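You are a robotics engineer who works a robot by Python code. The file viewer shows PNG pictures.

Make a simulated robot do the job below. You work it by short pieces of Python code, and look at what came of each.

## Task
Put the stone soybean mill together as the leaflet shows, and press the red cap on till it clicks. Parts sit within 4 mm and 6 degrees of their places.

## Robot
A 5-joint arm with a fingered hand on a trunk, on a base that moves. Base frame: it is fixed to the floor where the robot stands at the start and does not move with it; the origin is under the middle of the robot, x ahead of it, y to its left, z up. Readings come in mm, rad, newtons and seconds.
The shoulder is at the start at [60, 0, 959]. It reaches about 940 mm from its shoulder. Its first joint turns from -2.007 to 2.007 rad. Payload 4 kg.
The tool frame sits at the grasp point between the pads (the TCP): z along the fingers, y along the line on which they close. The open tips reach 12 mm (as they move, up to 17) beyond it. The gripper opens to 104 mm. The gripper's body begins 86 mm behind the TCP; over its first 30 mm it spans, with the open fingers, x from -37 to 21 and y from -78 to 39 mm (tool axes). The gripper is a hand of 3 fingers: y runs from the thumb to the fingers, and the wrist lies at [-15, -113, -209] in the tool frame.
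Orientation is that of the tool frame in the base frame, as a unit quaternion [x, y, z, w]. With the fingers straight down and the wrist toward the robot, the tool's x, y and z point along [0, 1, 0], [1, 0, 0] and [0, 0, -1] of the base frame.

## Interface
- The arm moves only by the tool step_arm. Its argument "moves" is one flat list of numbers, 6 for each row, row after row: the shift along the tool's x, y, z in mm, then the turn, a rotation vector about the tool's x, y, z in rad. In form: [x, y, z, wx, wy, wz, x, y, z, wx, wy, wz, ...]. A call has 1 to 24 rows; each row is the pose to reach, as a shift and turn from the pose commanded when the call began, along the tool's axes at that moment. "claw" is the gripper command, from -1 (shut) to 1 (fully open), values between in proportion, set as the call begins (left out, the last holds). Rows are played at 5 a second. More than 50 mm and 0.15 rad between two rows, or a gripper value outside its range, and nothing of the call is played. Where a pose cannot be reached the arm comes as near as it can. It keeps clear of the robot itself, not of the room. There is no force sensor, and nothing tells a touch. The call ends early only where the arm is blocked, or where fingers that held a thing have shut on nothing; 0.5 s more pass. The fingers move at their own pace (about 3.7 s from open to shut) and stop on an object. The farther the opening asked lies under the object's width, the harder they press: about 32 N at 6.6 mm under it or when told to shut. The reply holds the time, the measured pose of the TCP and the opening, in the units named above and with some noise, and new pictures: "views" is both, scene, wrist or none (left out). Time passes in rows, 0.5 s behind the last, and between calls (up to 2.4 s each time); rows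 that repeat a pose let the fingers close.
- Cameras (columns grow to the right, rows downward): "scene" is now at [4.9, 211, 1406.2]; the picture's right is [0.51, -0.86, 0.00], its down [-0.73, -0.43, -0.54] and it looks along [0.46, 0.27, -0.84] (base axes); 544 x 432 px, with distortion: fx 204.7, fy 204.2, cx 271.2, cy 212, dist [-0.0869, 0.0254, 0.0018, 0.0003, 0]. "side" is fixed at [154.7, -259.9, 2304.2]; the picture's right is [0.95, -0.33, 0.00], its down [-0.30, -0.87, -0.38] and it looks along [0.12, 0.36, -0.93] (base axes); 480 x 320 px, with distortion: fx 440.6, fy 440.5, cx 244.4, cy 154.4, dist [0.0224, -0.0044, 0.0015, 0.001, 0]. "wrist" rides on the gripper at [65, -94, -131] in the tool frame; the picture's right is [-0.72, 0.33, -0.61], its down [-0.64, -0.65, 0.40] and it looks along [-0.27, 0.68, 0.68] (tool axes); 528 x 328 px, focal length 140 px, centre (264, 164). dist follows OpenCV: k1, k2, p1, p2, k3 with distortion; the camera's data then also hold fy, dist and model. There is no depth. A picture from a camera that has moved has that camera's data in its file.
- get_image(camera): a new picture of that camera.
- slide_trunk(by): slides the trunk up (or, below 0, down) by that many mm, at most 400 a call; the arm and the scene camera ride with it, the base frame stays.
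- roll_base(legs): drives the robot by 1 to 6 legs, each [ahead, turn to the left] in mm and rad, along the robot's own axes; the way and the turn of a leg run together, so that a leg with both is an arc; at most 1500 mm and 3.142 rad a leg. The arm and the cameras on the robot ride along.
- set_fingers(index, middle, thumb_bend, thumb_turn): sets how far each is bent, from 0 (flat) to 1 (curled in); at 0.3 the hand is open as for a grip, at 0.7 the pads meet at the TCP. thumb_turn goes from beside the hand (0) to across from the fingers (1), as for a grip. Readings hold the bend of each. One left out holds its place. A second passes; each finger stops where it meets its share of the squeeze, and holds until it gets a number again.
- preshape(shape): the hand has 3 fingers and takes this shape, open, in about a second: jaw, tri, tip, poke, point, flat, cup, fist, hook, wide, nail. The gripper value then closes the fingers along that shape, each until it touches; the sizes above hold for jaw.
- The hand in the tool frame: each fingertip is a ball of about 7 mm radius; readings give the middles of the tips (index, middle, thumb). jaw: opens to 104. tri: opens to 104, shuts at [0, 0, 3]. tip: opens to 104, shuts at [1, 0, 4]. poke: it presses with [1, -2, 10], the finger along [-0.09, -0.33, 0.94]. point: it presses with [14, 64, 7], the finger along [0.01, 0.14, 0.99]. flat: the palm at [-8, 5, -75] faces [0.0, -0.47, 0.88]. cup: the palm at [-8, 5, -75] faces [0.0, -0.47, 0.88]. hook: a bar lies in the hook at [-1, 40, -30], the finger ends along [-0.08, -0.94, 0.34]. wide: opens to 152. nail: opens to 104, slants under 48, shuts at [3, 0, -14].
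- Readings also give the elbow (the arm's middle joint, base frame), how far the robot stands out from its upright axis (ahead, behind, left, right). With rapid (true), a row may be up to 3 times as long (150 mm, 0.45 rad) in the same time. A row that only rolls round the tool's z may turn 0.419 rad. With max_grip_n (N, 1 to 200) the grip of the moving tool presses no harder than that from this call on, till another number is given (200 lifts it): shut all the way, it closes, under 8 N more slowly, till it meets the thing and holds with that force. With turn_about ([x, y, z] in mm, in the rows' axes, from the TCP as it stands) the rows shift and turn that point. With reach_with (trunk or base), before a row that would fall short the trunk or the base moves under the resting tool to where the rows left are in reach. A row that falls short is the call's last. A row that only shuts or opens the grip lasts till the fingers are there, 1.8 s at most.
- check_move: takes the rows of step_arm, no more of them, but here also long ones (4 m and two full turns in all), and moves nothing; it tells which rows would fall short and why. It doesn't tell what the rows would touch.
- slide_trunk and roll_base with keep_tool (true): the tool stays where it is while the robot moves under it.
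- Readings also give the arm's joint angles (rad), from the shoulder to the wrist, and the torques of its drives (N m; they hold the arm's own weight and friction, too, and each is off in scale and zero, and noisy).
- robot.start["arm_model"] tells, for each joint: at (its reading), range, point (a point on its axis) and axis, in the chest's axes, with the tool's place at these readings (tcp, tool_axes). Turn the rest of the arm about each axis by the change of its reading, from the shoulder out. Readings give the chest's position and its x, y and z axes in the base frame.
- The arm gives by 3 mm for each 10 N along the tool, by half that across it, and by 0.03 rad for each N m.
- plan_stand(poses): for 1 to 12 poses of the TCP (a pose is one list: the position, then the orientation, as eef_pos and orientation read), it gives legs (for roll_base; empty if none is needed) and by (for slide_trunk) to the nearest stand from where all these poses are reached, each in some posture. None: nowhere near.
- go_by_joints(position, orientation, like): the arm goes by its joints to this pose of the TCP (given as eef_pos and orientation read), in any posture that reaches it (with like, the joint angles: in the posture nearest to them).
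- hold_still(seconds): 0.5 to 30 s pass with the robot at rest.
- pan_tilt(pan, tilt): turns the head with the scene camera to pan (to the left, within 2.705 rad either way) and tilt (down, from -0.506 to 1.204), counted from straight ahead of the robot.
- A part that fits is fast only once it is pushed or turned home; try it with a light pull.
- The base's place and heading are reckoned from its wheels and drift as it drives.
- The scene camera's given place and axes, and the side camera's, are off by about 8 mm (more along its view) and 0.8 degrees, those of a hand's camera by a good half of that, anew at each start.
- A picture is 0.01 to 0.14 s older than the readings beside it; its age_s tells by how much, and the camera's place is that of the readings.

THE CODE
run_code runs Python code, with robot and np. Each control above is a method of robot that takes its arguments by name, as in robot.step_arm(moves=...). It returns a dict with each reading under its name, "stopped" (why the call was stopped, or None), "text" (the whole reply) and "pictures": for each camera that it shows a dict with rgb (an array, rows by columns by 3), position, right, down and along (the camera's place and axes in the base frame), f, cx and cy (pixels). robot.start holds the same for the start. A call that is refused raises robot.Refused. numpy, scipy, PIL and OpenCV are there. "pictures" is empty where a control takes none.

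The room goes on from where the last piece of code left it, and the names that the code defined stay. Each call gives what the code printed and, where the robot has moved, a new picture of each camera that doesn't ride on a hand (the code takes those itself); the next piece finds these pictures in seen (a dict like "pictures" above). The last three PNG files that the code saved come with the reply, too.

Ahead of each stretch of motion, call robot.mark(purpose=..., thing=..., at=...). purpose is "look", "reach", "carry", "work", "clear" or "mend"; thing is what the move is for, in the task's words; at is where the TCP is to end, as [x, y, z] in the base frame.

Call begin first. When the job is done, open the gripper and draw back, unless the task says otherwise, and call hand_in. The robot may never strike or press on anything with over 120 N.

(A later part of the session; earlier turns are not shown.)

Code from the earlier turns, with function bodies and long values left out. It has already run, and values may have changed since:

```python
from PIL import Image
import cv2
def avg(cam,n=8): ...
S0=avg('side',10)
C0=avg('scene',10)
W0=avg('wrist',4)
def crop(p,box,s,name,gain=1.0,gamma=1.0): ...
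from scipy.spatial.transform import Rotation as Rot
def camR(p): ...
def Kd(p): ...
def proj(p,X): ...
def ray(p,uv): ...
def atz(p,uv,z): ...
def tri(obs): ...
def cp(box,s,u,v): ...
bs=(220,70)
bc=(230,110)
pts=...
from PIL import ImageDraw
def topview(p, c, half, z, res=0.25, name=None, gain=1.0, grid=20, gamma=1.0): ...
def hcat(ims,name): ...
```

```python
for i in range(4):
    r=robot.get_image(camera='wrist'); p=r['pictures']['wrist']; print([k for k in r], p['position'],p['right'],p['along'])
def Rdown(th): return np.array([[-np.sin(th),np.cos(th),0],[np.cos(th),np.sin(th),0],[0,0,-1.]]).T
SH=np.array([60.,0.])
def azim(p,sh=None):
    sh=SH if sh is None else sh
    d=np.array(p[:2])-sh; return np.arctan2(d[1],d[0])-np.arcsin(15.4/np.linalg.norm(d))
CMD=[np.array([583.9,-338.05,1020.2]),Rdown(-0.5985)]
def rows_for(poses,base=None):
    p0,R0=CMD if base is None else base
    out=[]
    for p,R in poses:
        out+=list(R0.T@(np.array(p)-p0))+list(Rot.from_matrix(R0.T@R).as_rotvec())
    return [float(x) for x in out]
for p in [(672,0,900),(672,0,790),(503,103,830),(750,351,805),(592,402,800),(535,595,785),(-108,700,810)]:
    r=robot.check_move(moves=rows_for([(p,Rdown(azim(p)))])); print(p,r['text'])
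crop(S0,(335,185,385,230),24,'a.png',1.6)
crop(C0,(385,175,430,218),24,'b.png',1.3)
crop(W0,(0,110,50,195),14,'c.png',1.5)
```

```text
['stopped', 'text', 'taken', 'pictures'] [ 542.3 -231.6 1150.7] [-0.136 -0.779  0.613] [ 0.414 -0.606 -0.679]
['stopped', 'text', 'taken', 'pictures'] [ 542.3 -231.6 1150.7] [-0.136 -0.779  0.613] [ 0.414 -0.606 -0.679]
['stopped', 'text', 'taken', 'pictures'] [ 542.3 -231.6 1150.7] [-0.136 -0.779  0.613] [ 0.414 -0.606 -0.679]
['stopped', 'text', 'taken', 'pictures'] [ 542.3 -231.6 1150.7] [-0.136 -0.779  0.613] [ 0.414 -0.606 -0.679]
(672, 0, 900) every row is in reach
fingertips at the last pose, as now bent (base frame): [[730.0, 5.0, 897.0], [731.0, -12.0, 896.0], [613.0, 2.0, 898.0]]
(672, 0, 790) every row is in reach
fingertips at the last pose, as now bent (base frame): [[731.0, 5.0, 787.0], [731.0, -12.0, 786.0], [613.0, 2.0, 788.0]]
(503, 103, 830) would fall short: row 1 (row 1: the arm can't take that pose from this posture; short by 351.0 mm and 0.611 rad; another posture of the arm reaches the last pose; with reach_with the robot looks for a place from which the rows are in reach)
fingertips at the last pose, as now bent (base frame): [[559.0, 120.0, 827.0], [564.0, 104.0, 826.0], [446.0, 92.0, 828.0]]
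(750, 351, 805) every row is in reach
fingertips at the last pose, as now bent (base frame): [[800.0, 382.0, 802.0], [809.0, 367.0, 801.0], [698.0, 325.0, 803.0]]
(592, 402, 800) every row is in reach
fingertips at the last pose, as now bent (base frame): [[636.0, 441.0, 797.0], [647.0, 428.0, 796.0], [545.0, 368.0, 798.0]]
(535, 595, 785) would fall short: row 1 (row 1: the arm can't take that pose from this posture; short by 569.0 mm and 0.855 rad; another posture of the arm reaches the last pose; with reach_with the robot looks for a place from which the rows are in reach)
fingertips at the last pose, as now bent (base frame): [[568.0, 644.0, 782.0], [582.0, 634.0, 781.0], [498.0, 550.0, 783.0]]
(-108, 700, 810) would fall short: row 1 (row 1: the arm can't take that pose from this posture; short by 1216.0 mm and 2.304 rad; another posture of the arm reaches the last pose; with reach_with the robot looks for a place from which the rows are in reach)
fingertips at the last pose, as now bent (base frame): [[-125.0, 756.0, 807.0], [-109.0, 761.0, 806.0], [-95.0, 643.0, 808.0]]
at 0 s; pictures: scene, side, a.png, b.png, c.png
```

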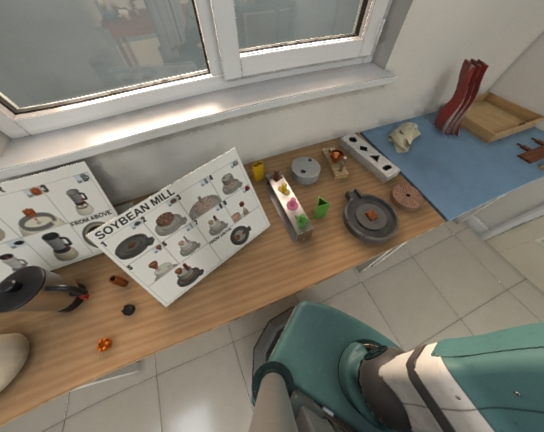

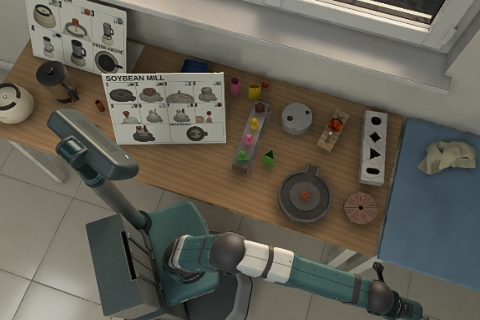

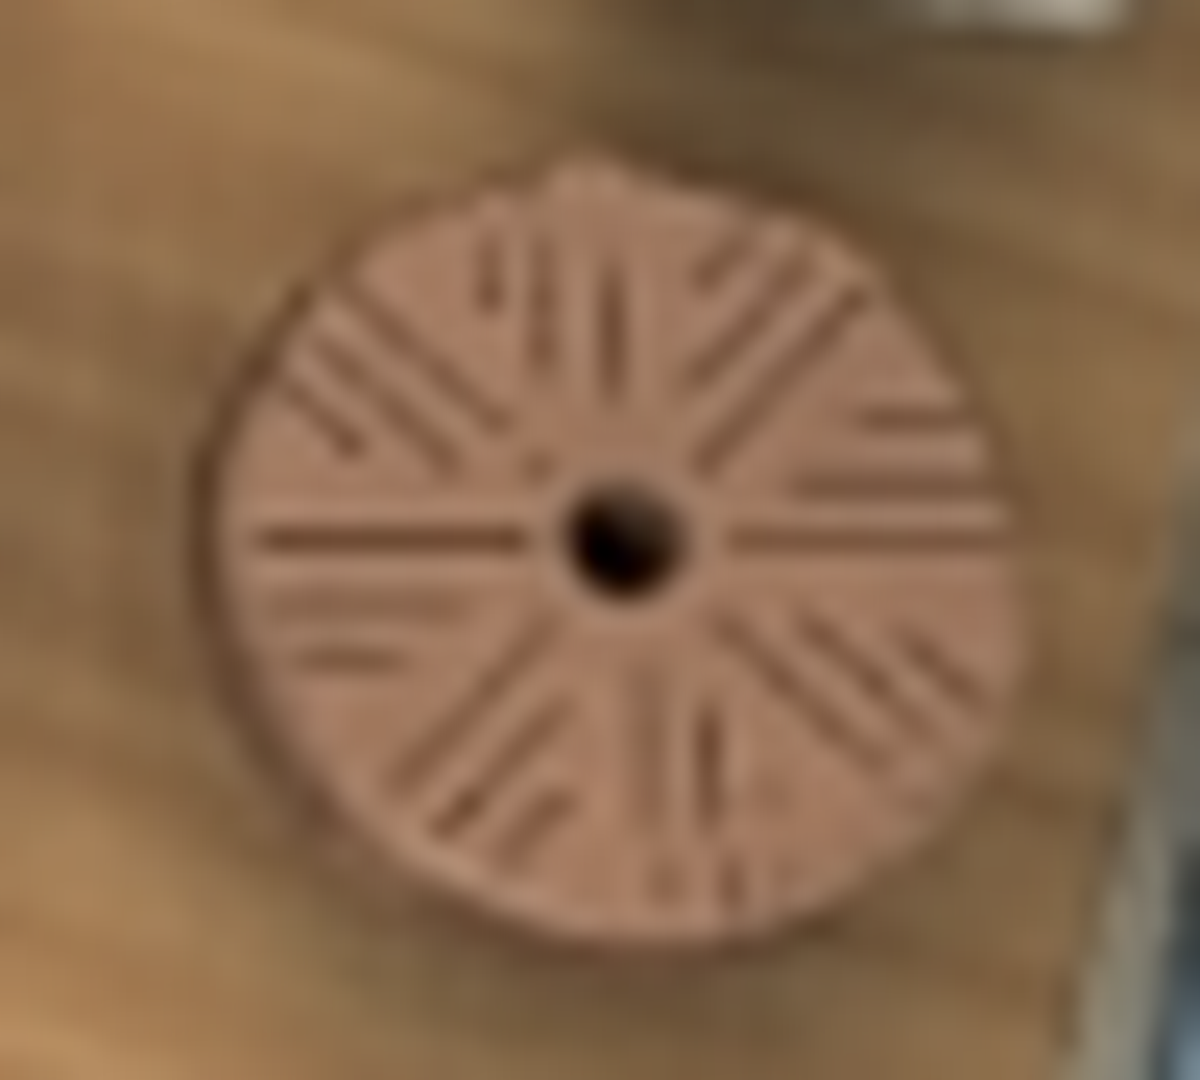

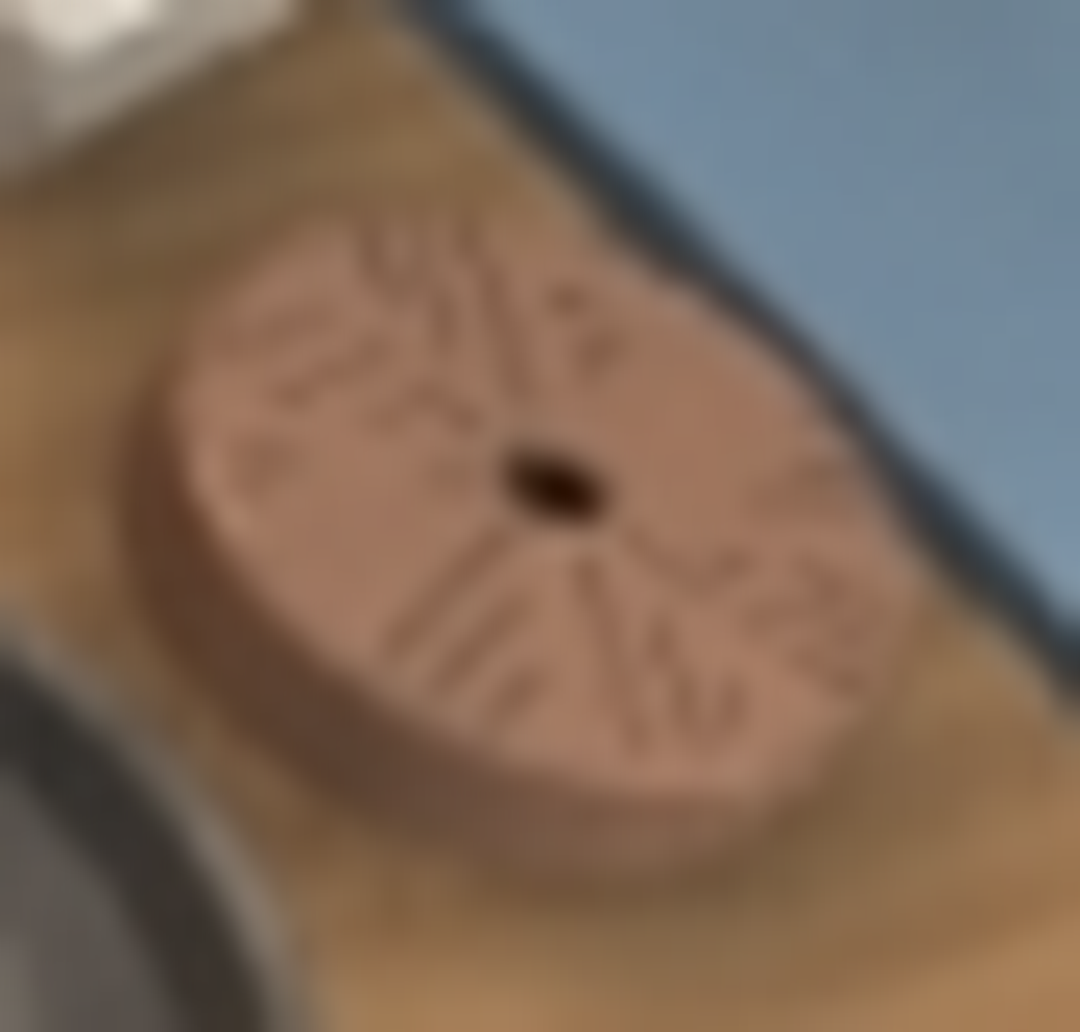

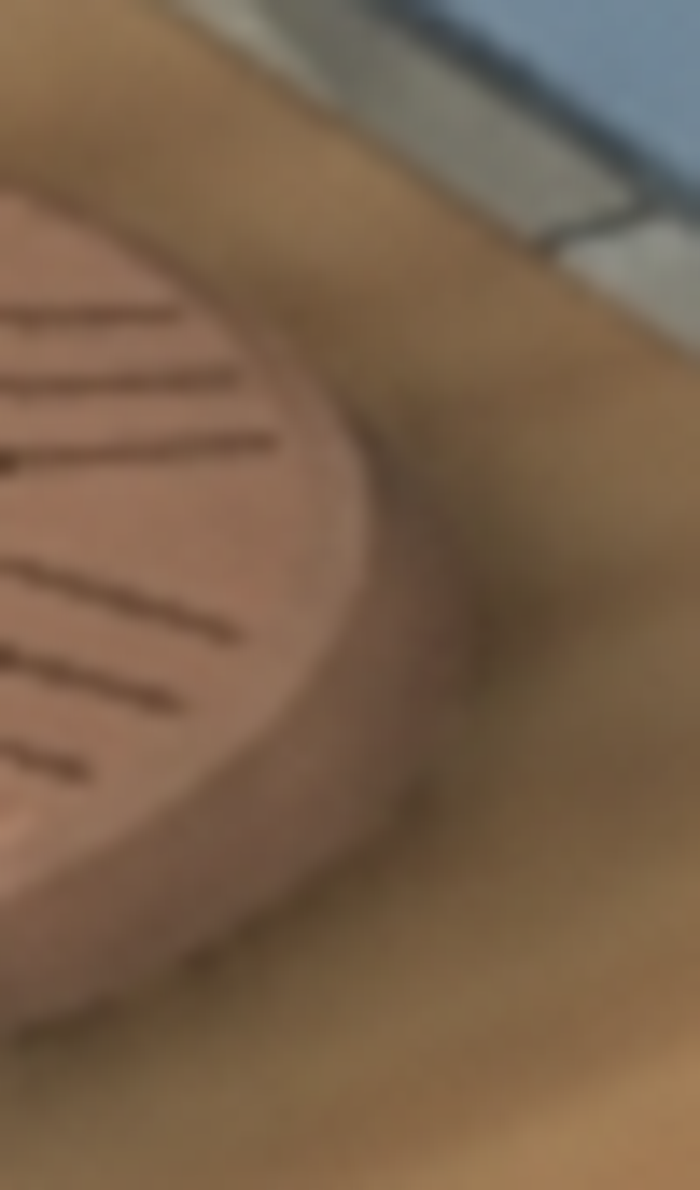

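```python
import pickle
LOG=[];V={}
def rd(r,show=True):
    LOG.append({k:v for k,v in r.items() if k!='pictures'})
    R=Rot.from_quat(r['orientation']).as_matrix()
    if show:
        print('t',r['time_s'],'stop',r['stopped'],'pos',r['eef_pos'],'err',np.array(r['eef_pos'])-CMD[0],'rot err(tool,deg)',np.degrees(Rot.from_matrix(CMD[1].T@R).as_rotvec()),'open',r['opening'])
        print('  q',r['joint angles'],'tau',r['joint torques'],'tips',r['fingertips'],'chest',r['chest position'])
    return r
def spline(pts,vmax=40,vend=None,acc=14):
    # smooth path through pts, eased; returns positions per row
    pts=np.array(pts,float)
    d=np.r_[0,np.cumsum(np.linalg.norm(np.diff(pts,axis=0),axis=1))]
    from scipy.interpolate import PchipInterpolator
    f=PchipInterpolator(d,pts); t=np.linspace(0,d[-1],600); Q=f(t)
    s=np.r_[0,np.cumsum(np.linalg.norm(np.diff(Q,axis=0),axis=1))]; L=s[-1]
    for n in range(1,200):
        i=np.arange(n); v=np.minimum(vmax,np.minimum((i+0.7)*acc,(n-i-0.3)*(acc if vend is None else vend)))
        if v.sum()>=L: break
    ss=np.cumsum(v)*L/v.sum()
    return [np.array([np.interp(x,s,Q[:,k]) for k in range(3)]) for x in ss]
def play(poses,show=True,**kw):
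    r=robot.step_arm(moves=rows_for(poses),**kw)
    if r['stopped'] is None: CMD[0],CMD[1]=np.array(poses[-1][0],float),poses[-1][1]
    else: print('STOPPED',r['text'])
    return rd(r,show)
def go(*pts,vmax=40,vend=None,acc=14,hold=0,show=True,**kw):
    Q=spline([CMD[0]]+list(pts),vmax,vend,acc); Q+= [Q[-1]]*hold
    assert len(Q)<=24,len(Q)
    return play([(q,Rdown(azim(q))) for q in Q],show,**kw)
def chk(*pts,vmax=90):
    Q=spline([CMD[0]]+list(pts),vmax,None,90)
    return robot.check_move(moves=rows_for([(q,Rdown(azim(q))) for q in Q]))['text']
def snap(name,n=6,cam='wrist'):
    p=avg(cam,n); p.pop('r'); p['rd']=LOG[-1]; p['cmd']=(CMD[0].copy(),CMD[1].copy()); p['cam']=cam; V[name]=p; return p
rd(robot.start)
for nm,p,c in (('S0',S0,'side'),('C0',C0,'scene'),('W0',W0,'wrist')):
    p.pop('r',None);p['rd']=LOG[-1];p['cam']=c;p['cmd']=(CMD[0].copy(),CMD[1].copy());V[nm]=p
print(chk((665,-30,915),(503,103,830)))
for k,a,b in (('TL',(305,220),(84.5,234)),('TR',(672,216),(234.3,146.3)),('BL',(351,434),(166,306.5)),('BR',(679,429),(270.3,224.7))):
    print(k,*tri([(S0,cp((0,0),3,*a)),(C0,b)]))
robot.mark(purpose='reach',thing='bed stone (lower millstone)',at=[672,0,792])
rd(robot.preshape(shape='wide'))
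r=go((662,-40,920))
p=snap('W1'); crop(p,(0,0,528,328),3,'a.png',1.3)
```

```text
t 0.0 stop None pos [583.9, -338.0, 1020.4] err [0.   0.05 0.2 ] rot err(tool,deg) [-0.107  0.203  0.015] open 103.5
  q [0.597, 0.361, 0.0, 1.412, 0.0, 0.723, 0.002] tau [-0.43, -15.39, 0.6, -7.66, -0.09, -0.67, -0.08] tips [[5.7, 58.1, 3.7], [-10.8, 59.1, 4.0], [0.3, -59.4, 1.6]] chest [1.3, -0.3, 959.3]
every row is in reach
fingertips at the last pose, as now bent (base frame): [[559.0, 120.0, 827.0], [564.0, 104.0, 826.0], [446.0, 92.0, 828.0]]
TL [-44.705 711.544 979.755] [np.float64(2.087868344784758), np.float64(2.08786834478472)]
TR [ 359.757  547.569 1018.321] [np.float64(4.12646704127994), np.float64(4.126467041279565)]
BL [ -25.713  326.339 1168.532] [np.float64(2.987819243345134), np.float64(2.9878192433450885)]
BR [306.152 395.355 779.214] [np.float64(5.4630130448452565), np.float64(5.463013044845132)]
t 0.9 stop None pos [583.9, -338.0, 1020.4] err [0.   0.05 0.2 ] rot err(tool,deg) [-0.107  0.203  0.015] open 147.1
  q [0.597, 0.361, 0.0, 1.412, 0.0, 0.723, 0.002] tau [-0.19, -15.5, 0.01, -7.43, -0.11, -0.64, -0.14] tips [[6.1, 83.2, -14.1], [-10.9, 81.1, -11.8], [-0.8, -82.6, -13.2]] chest [1.3, -0.3, 959.3]
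t 3.6 stop None pos [661.2, -41.1, 919.0] err [-0.8 -1.1 -1. ] rot err(tool,deg) [0.246 0.07  0.327] open 151.8
  q [0.093, 0.374, 0.0, 1.679, 0.0, 0.447, 0.003] tau [-0.88, -15.47, 0.79, -7.17, -0.02, -0.63, -0.06] tips [[6.5, 82.3, -14.3], [-10.6, 82.3, -13.5], [0.2, -82.9, -15.1]] chest [1.4, -0.2, 959.3]
at 4 s; pictures: scene, side, a.png
```

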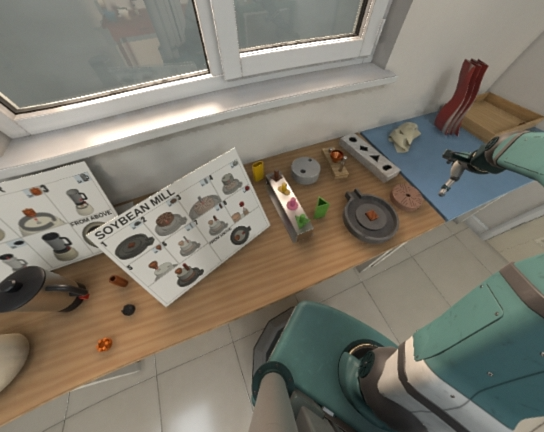

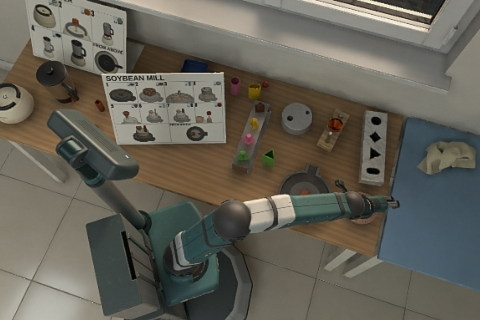

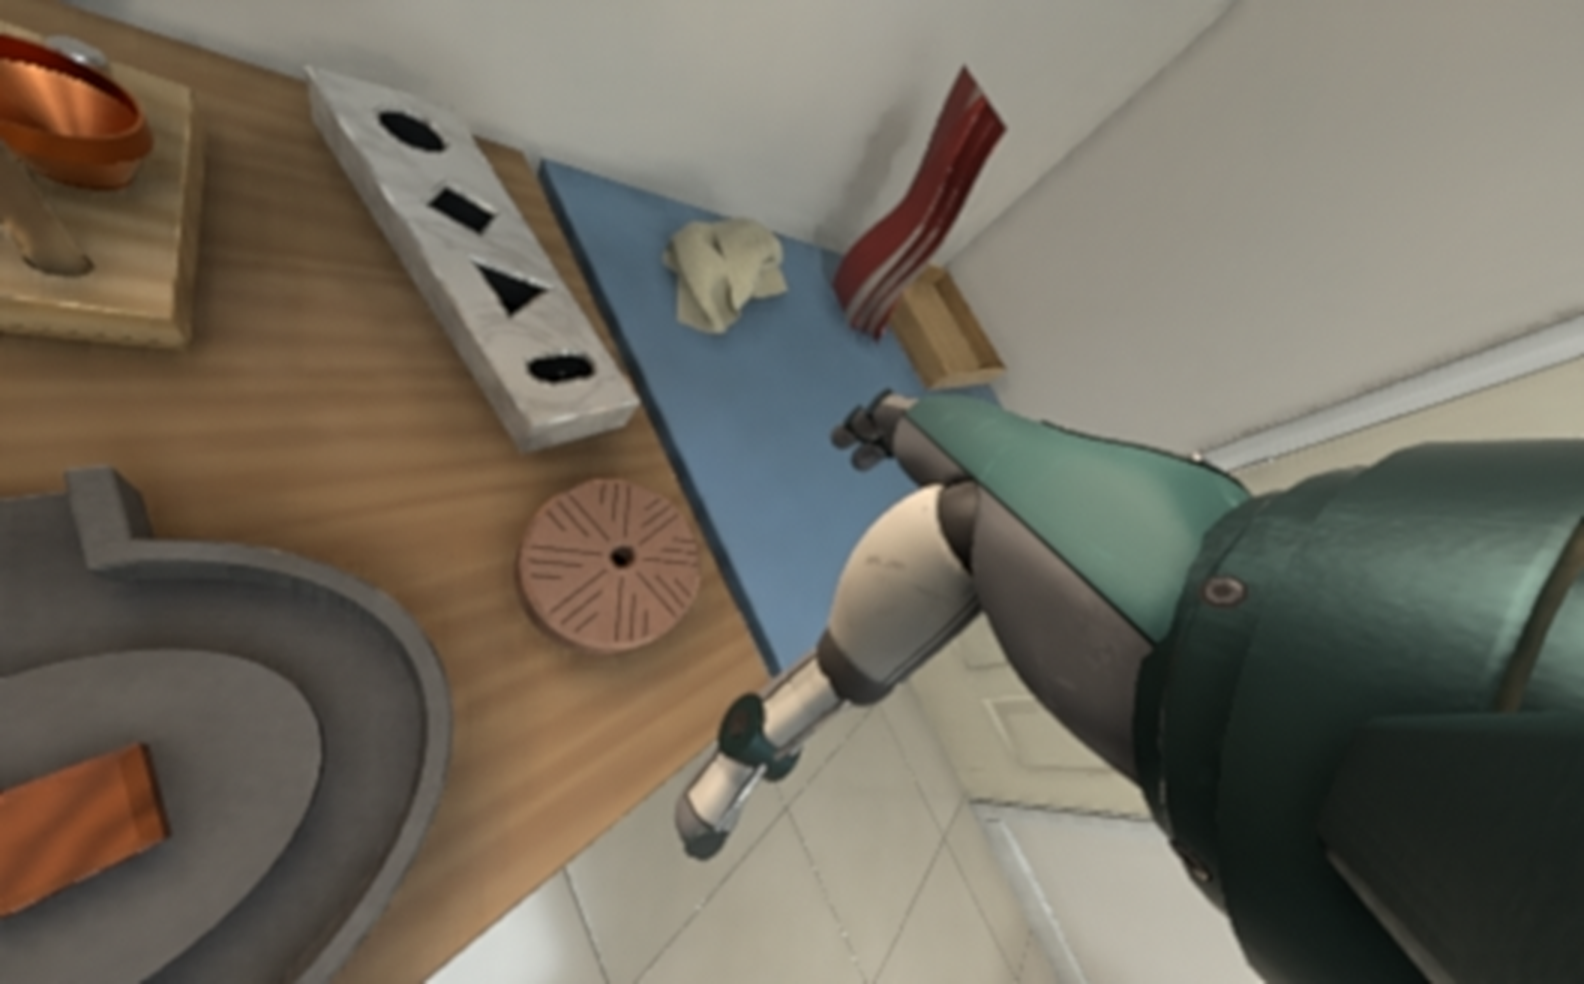

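```python
W1=V['W1']
c3=lambda u,v:cp((0,0),3,u,v)
w1={'bedhole':(622,556),'oval':(562,369),'round':(412,131),'sq':(463,210)}
for k,uv in w1.items():
    a,b=pts[k]
    print(k,*tri([(S0,cp(bs,6,*a)),(C0,cp(bc,6,*b)),(W1,c3(*uv))]),'| S+W',tri([(S0,cp(bs,6,*a)),(W1,c3(*uv))])[0],'| C+W',tri([(C0,cp(bc,6,*b)),(W1,c3(*uv))])[0])
def toolpose(r): return np.array(r['eef_pos']),Rot.from_quat(r['orientation']).as_matrix()
for n in ('W0','W1'):
    p=V[n];t,R=toolpose(p['rd']);print(R.T@(p['position']-t),(camR(p)@R).ravel(),p['f'])
topview(W1,(600,60),(160,130),805,0.25,'a.png',1.5)
crop(W1,(165,150,245,225),14,'b.png',1.5)
im=crop(W1,(205,120,325,295),7,'c.png',1.5)
t,R=toolpose(W1['rd']);d=ImageDraw.Draw(im)
for f in W1['rd']['fingertips']:
    u,v=(proj(W1,t+R@np.array(f))+0.5-[205,120])*7; d.ellipse([u-4,v-4,u+4,v+4],outline='red')
im.save('c.png')
```

```text
bedhole [678.109   0.834 802.596] [np.float64(3.7773705048001522), np.float64(7.63738561879605), np.float64(8.717793048649574)] | S+W [679.277   4.062 805.102] | C+W [688.939  -2.812 790.361]
oval [767.402 104.251 813.286] [np.float64(5.608232024562183), np.float64(1.9364533759873206), np.float64(3.8485911604248817)] | S+W [769.655 105.881 810.518] | C+W [770.968 101.783 808.814]
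round [877.201 286.747 798.692] [np.float64(8.72846628017902), np.float64(6.100661208767648), np.float64(8.841189293634182)] | S+W [887.601 297.168 779.912] | C+W [884.447 284.734 793.92 ]
sq [841.705 225.031 801.573] [np.float64(8.264576658774471), np.float64(3.9261903232825386), np.float64(7.891003771586436)] | S+W [851.306 233.178 784.721] | C+W [848.7   222.73  796.185]
[  64.904  -94.089 -130.247] [-0.718  0.328 -0.614 -0.642 -0.653  0.401 -0.27   0.683  0.679] 139.9
[  65.888  -93.821 -133.018] [-0.719  0.326 -0.614 -0.642 -0.651  0.405 -0.268  0.685  0.678] 139.9
at 4 s; pictures: a.png, b.png, c.png
```

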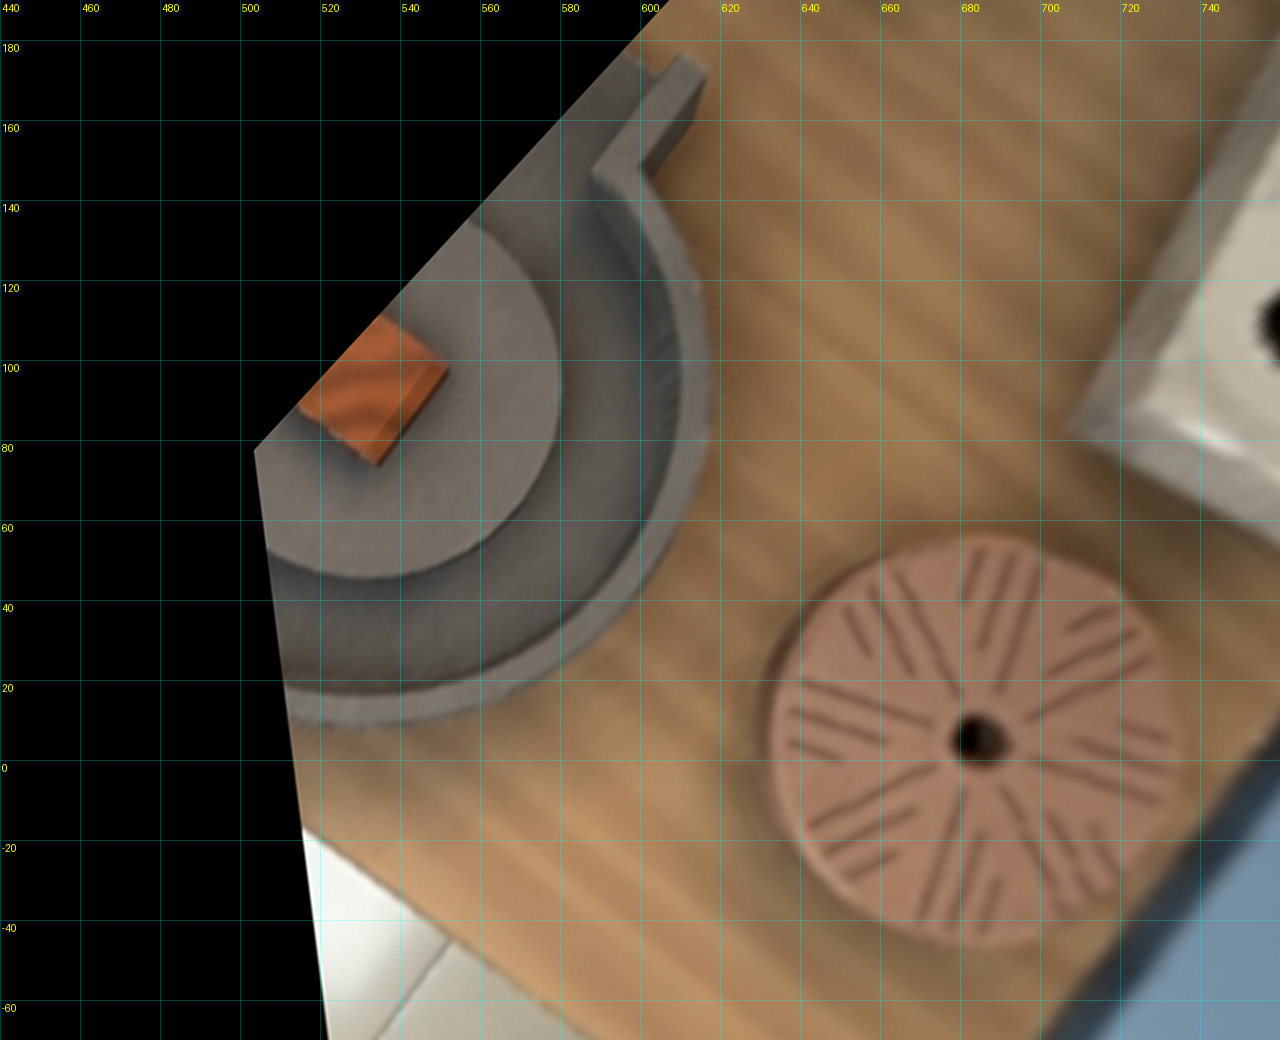

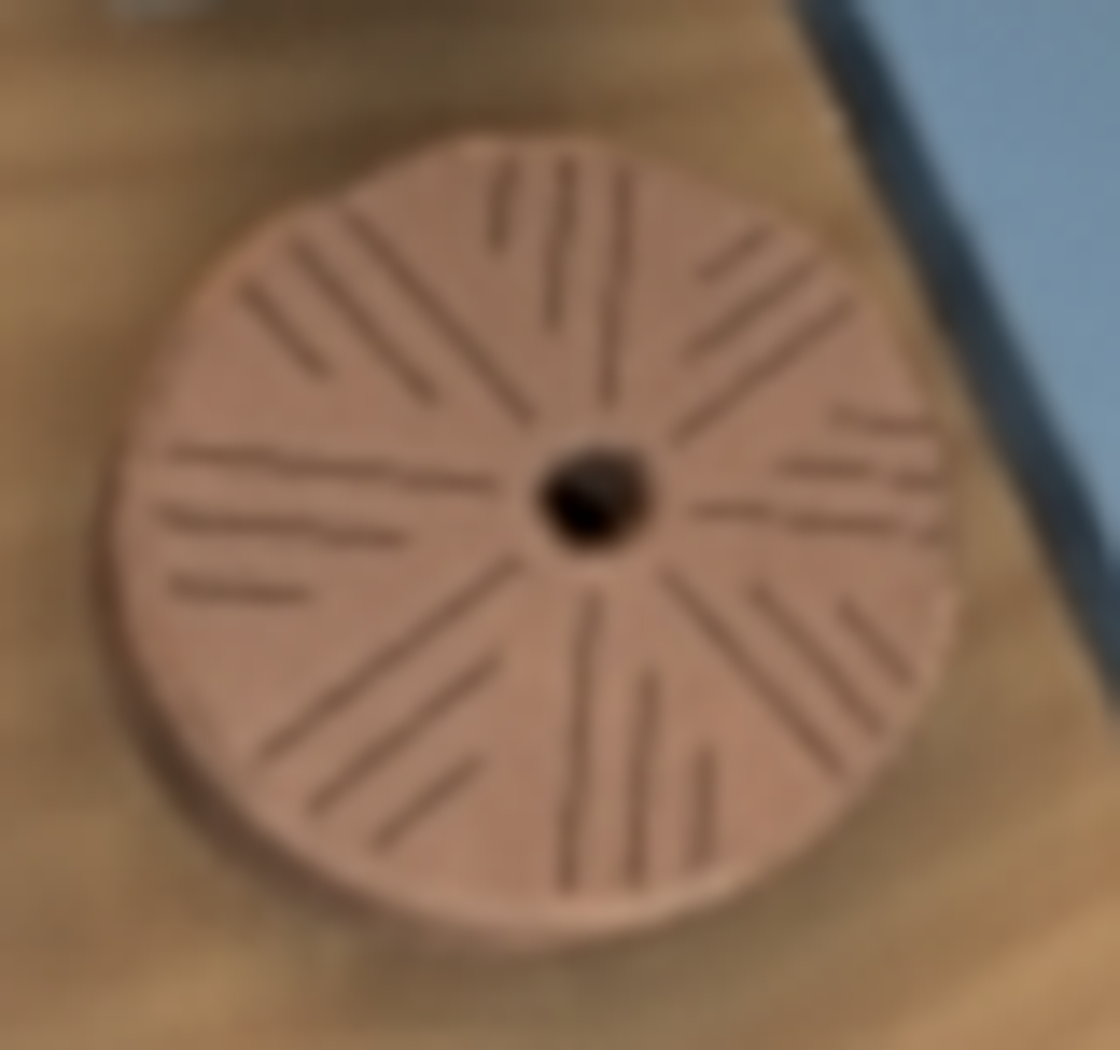

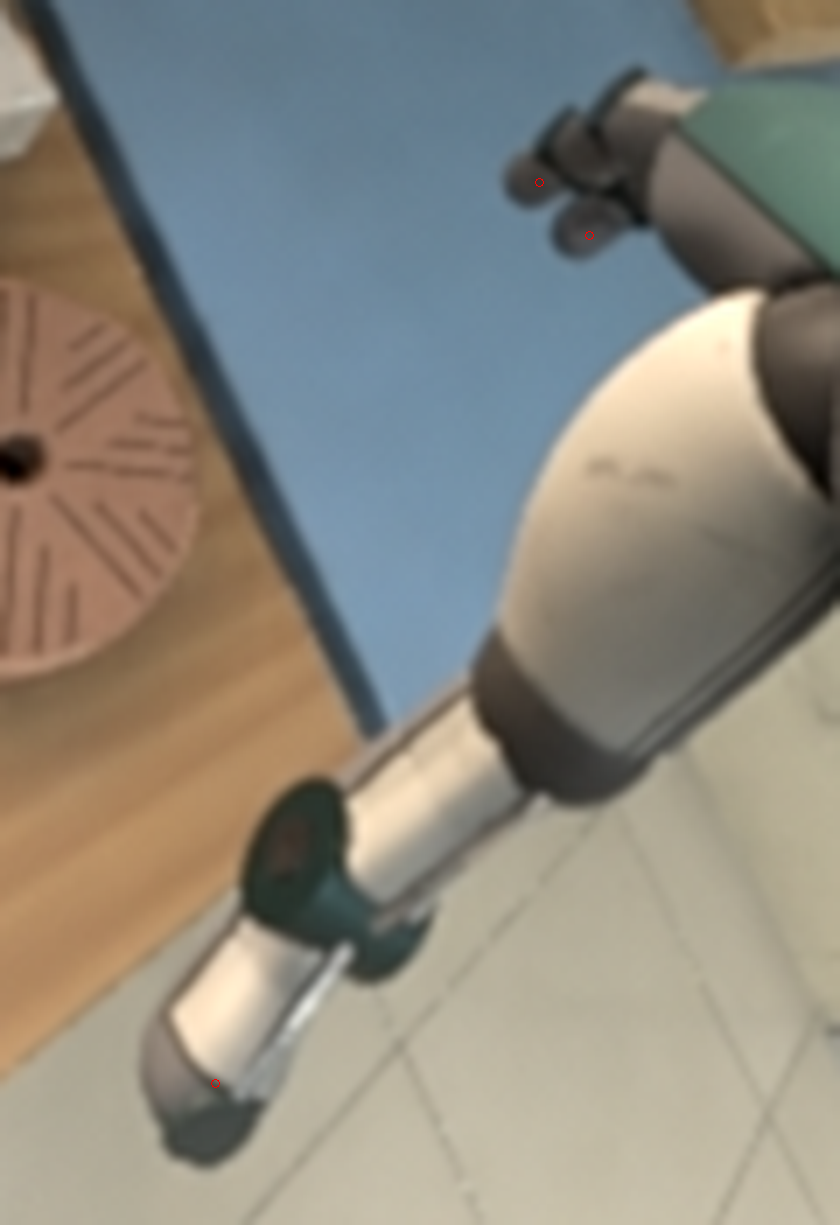

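```python
for i in range(5):
    r=robot.get_image(camera='wrist'); p=r['pictures']['wrist']; print(r['taken'],p['position'],p['right'],p['along'])
print(W1['position'],W1['right'],W1['along'])
print(CMD[1].T@(p['position']-CMD[0]),(camR(p)@CMD[1]).ravel())
print(seen['scene']['position'],seen['scene']['along'])
def gridcrop(p,box,s,name=None,gain=1.4,step=10,gamma=1.0):
    im=crop(p,box,s,'/tmp/_t.jpg',gain,gamma); d=ImageDraw.Draw(im,'RGBA')
    for x in range(-(-box[0]//step)*step,box[2],step):
        u=(x+0.5-box[0])*s; d.line([(u,0),(u,8)],fill=(0,255,255,255)); d.text((u+2,8),str(x),fill=(255,255,0))
    for y in range(-(-box[1]//step)*step,box[3],step):
        v=(y+0.5-box[1])*s; d.line([(0,v),(8,v)],fill=(0,255,255,255)); d.text((10,v),str(y),fill=(255,255,0))
    if name: im.save(name)
    return im
gridcrop(W1,(0,0,270,328),4,'a.png')
gridcrop(S0,(270,95,420,265),8,'b.png')
gridcrop(C0,(310,120,460,250),8,'c.png',1.2)
```

```text
[ 574.8   33.4 1052.5] [ 0.257 -0.748  0.611] [ 0.653 -0.332 -0.681]
 [ 574.8   33.4 1052.5] [ 0.257 -0.748  0.611] [ 0.653 -0.332 -0.681]
 [ 574.8   33.4 1052.5] [ 0.257 -0.748  0.611] [ 0.653 -0.332 -0.681]
 [ 574.8   33.4 1052.5] [ 0.257 -0.748  0.611] [ 0.653 -0.332 -0.681]
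 [ 574.8   33.4 1052.5] [ 0.257 -0.748  0.611] [ 0.653 -0.332 -0.681]
[ 574.8   33.4 1052.5] [ 0.257 -0.748  0.611] [ 0.653 -0.332 -0.681]
[  65.09   -93.566 -132.5  ] [-0.722  0.325 -0.611 -0.637 -0.657  0.403 -0.271  0.68   0.681]
[   5.   211.1 1406.1] [ 0.464  0.273 -0.843]
at 4 s; pictures: a.png, b.png, c.png
```

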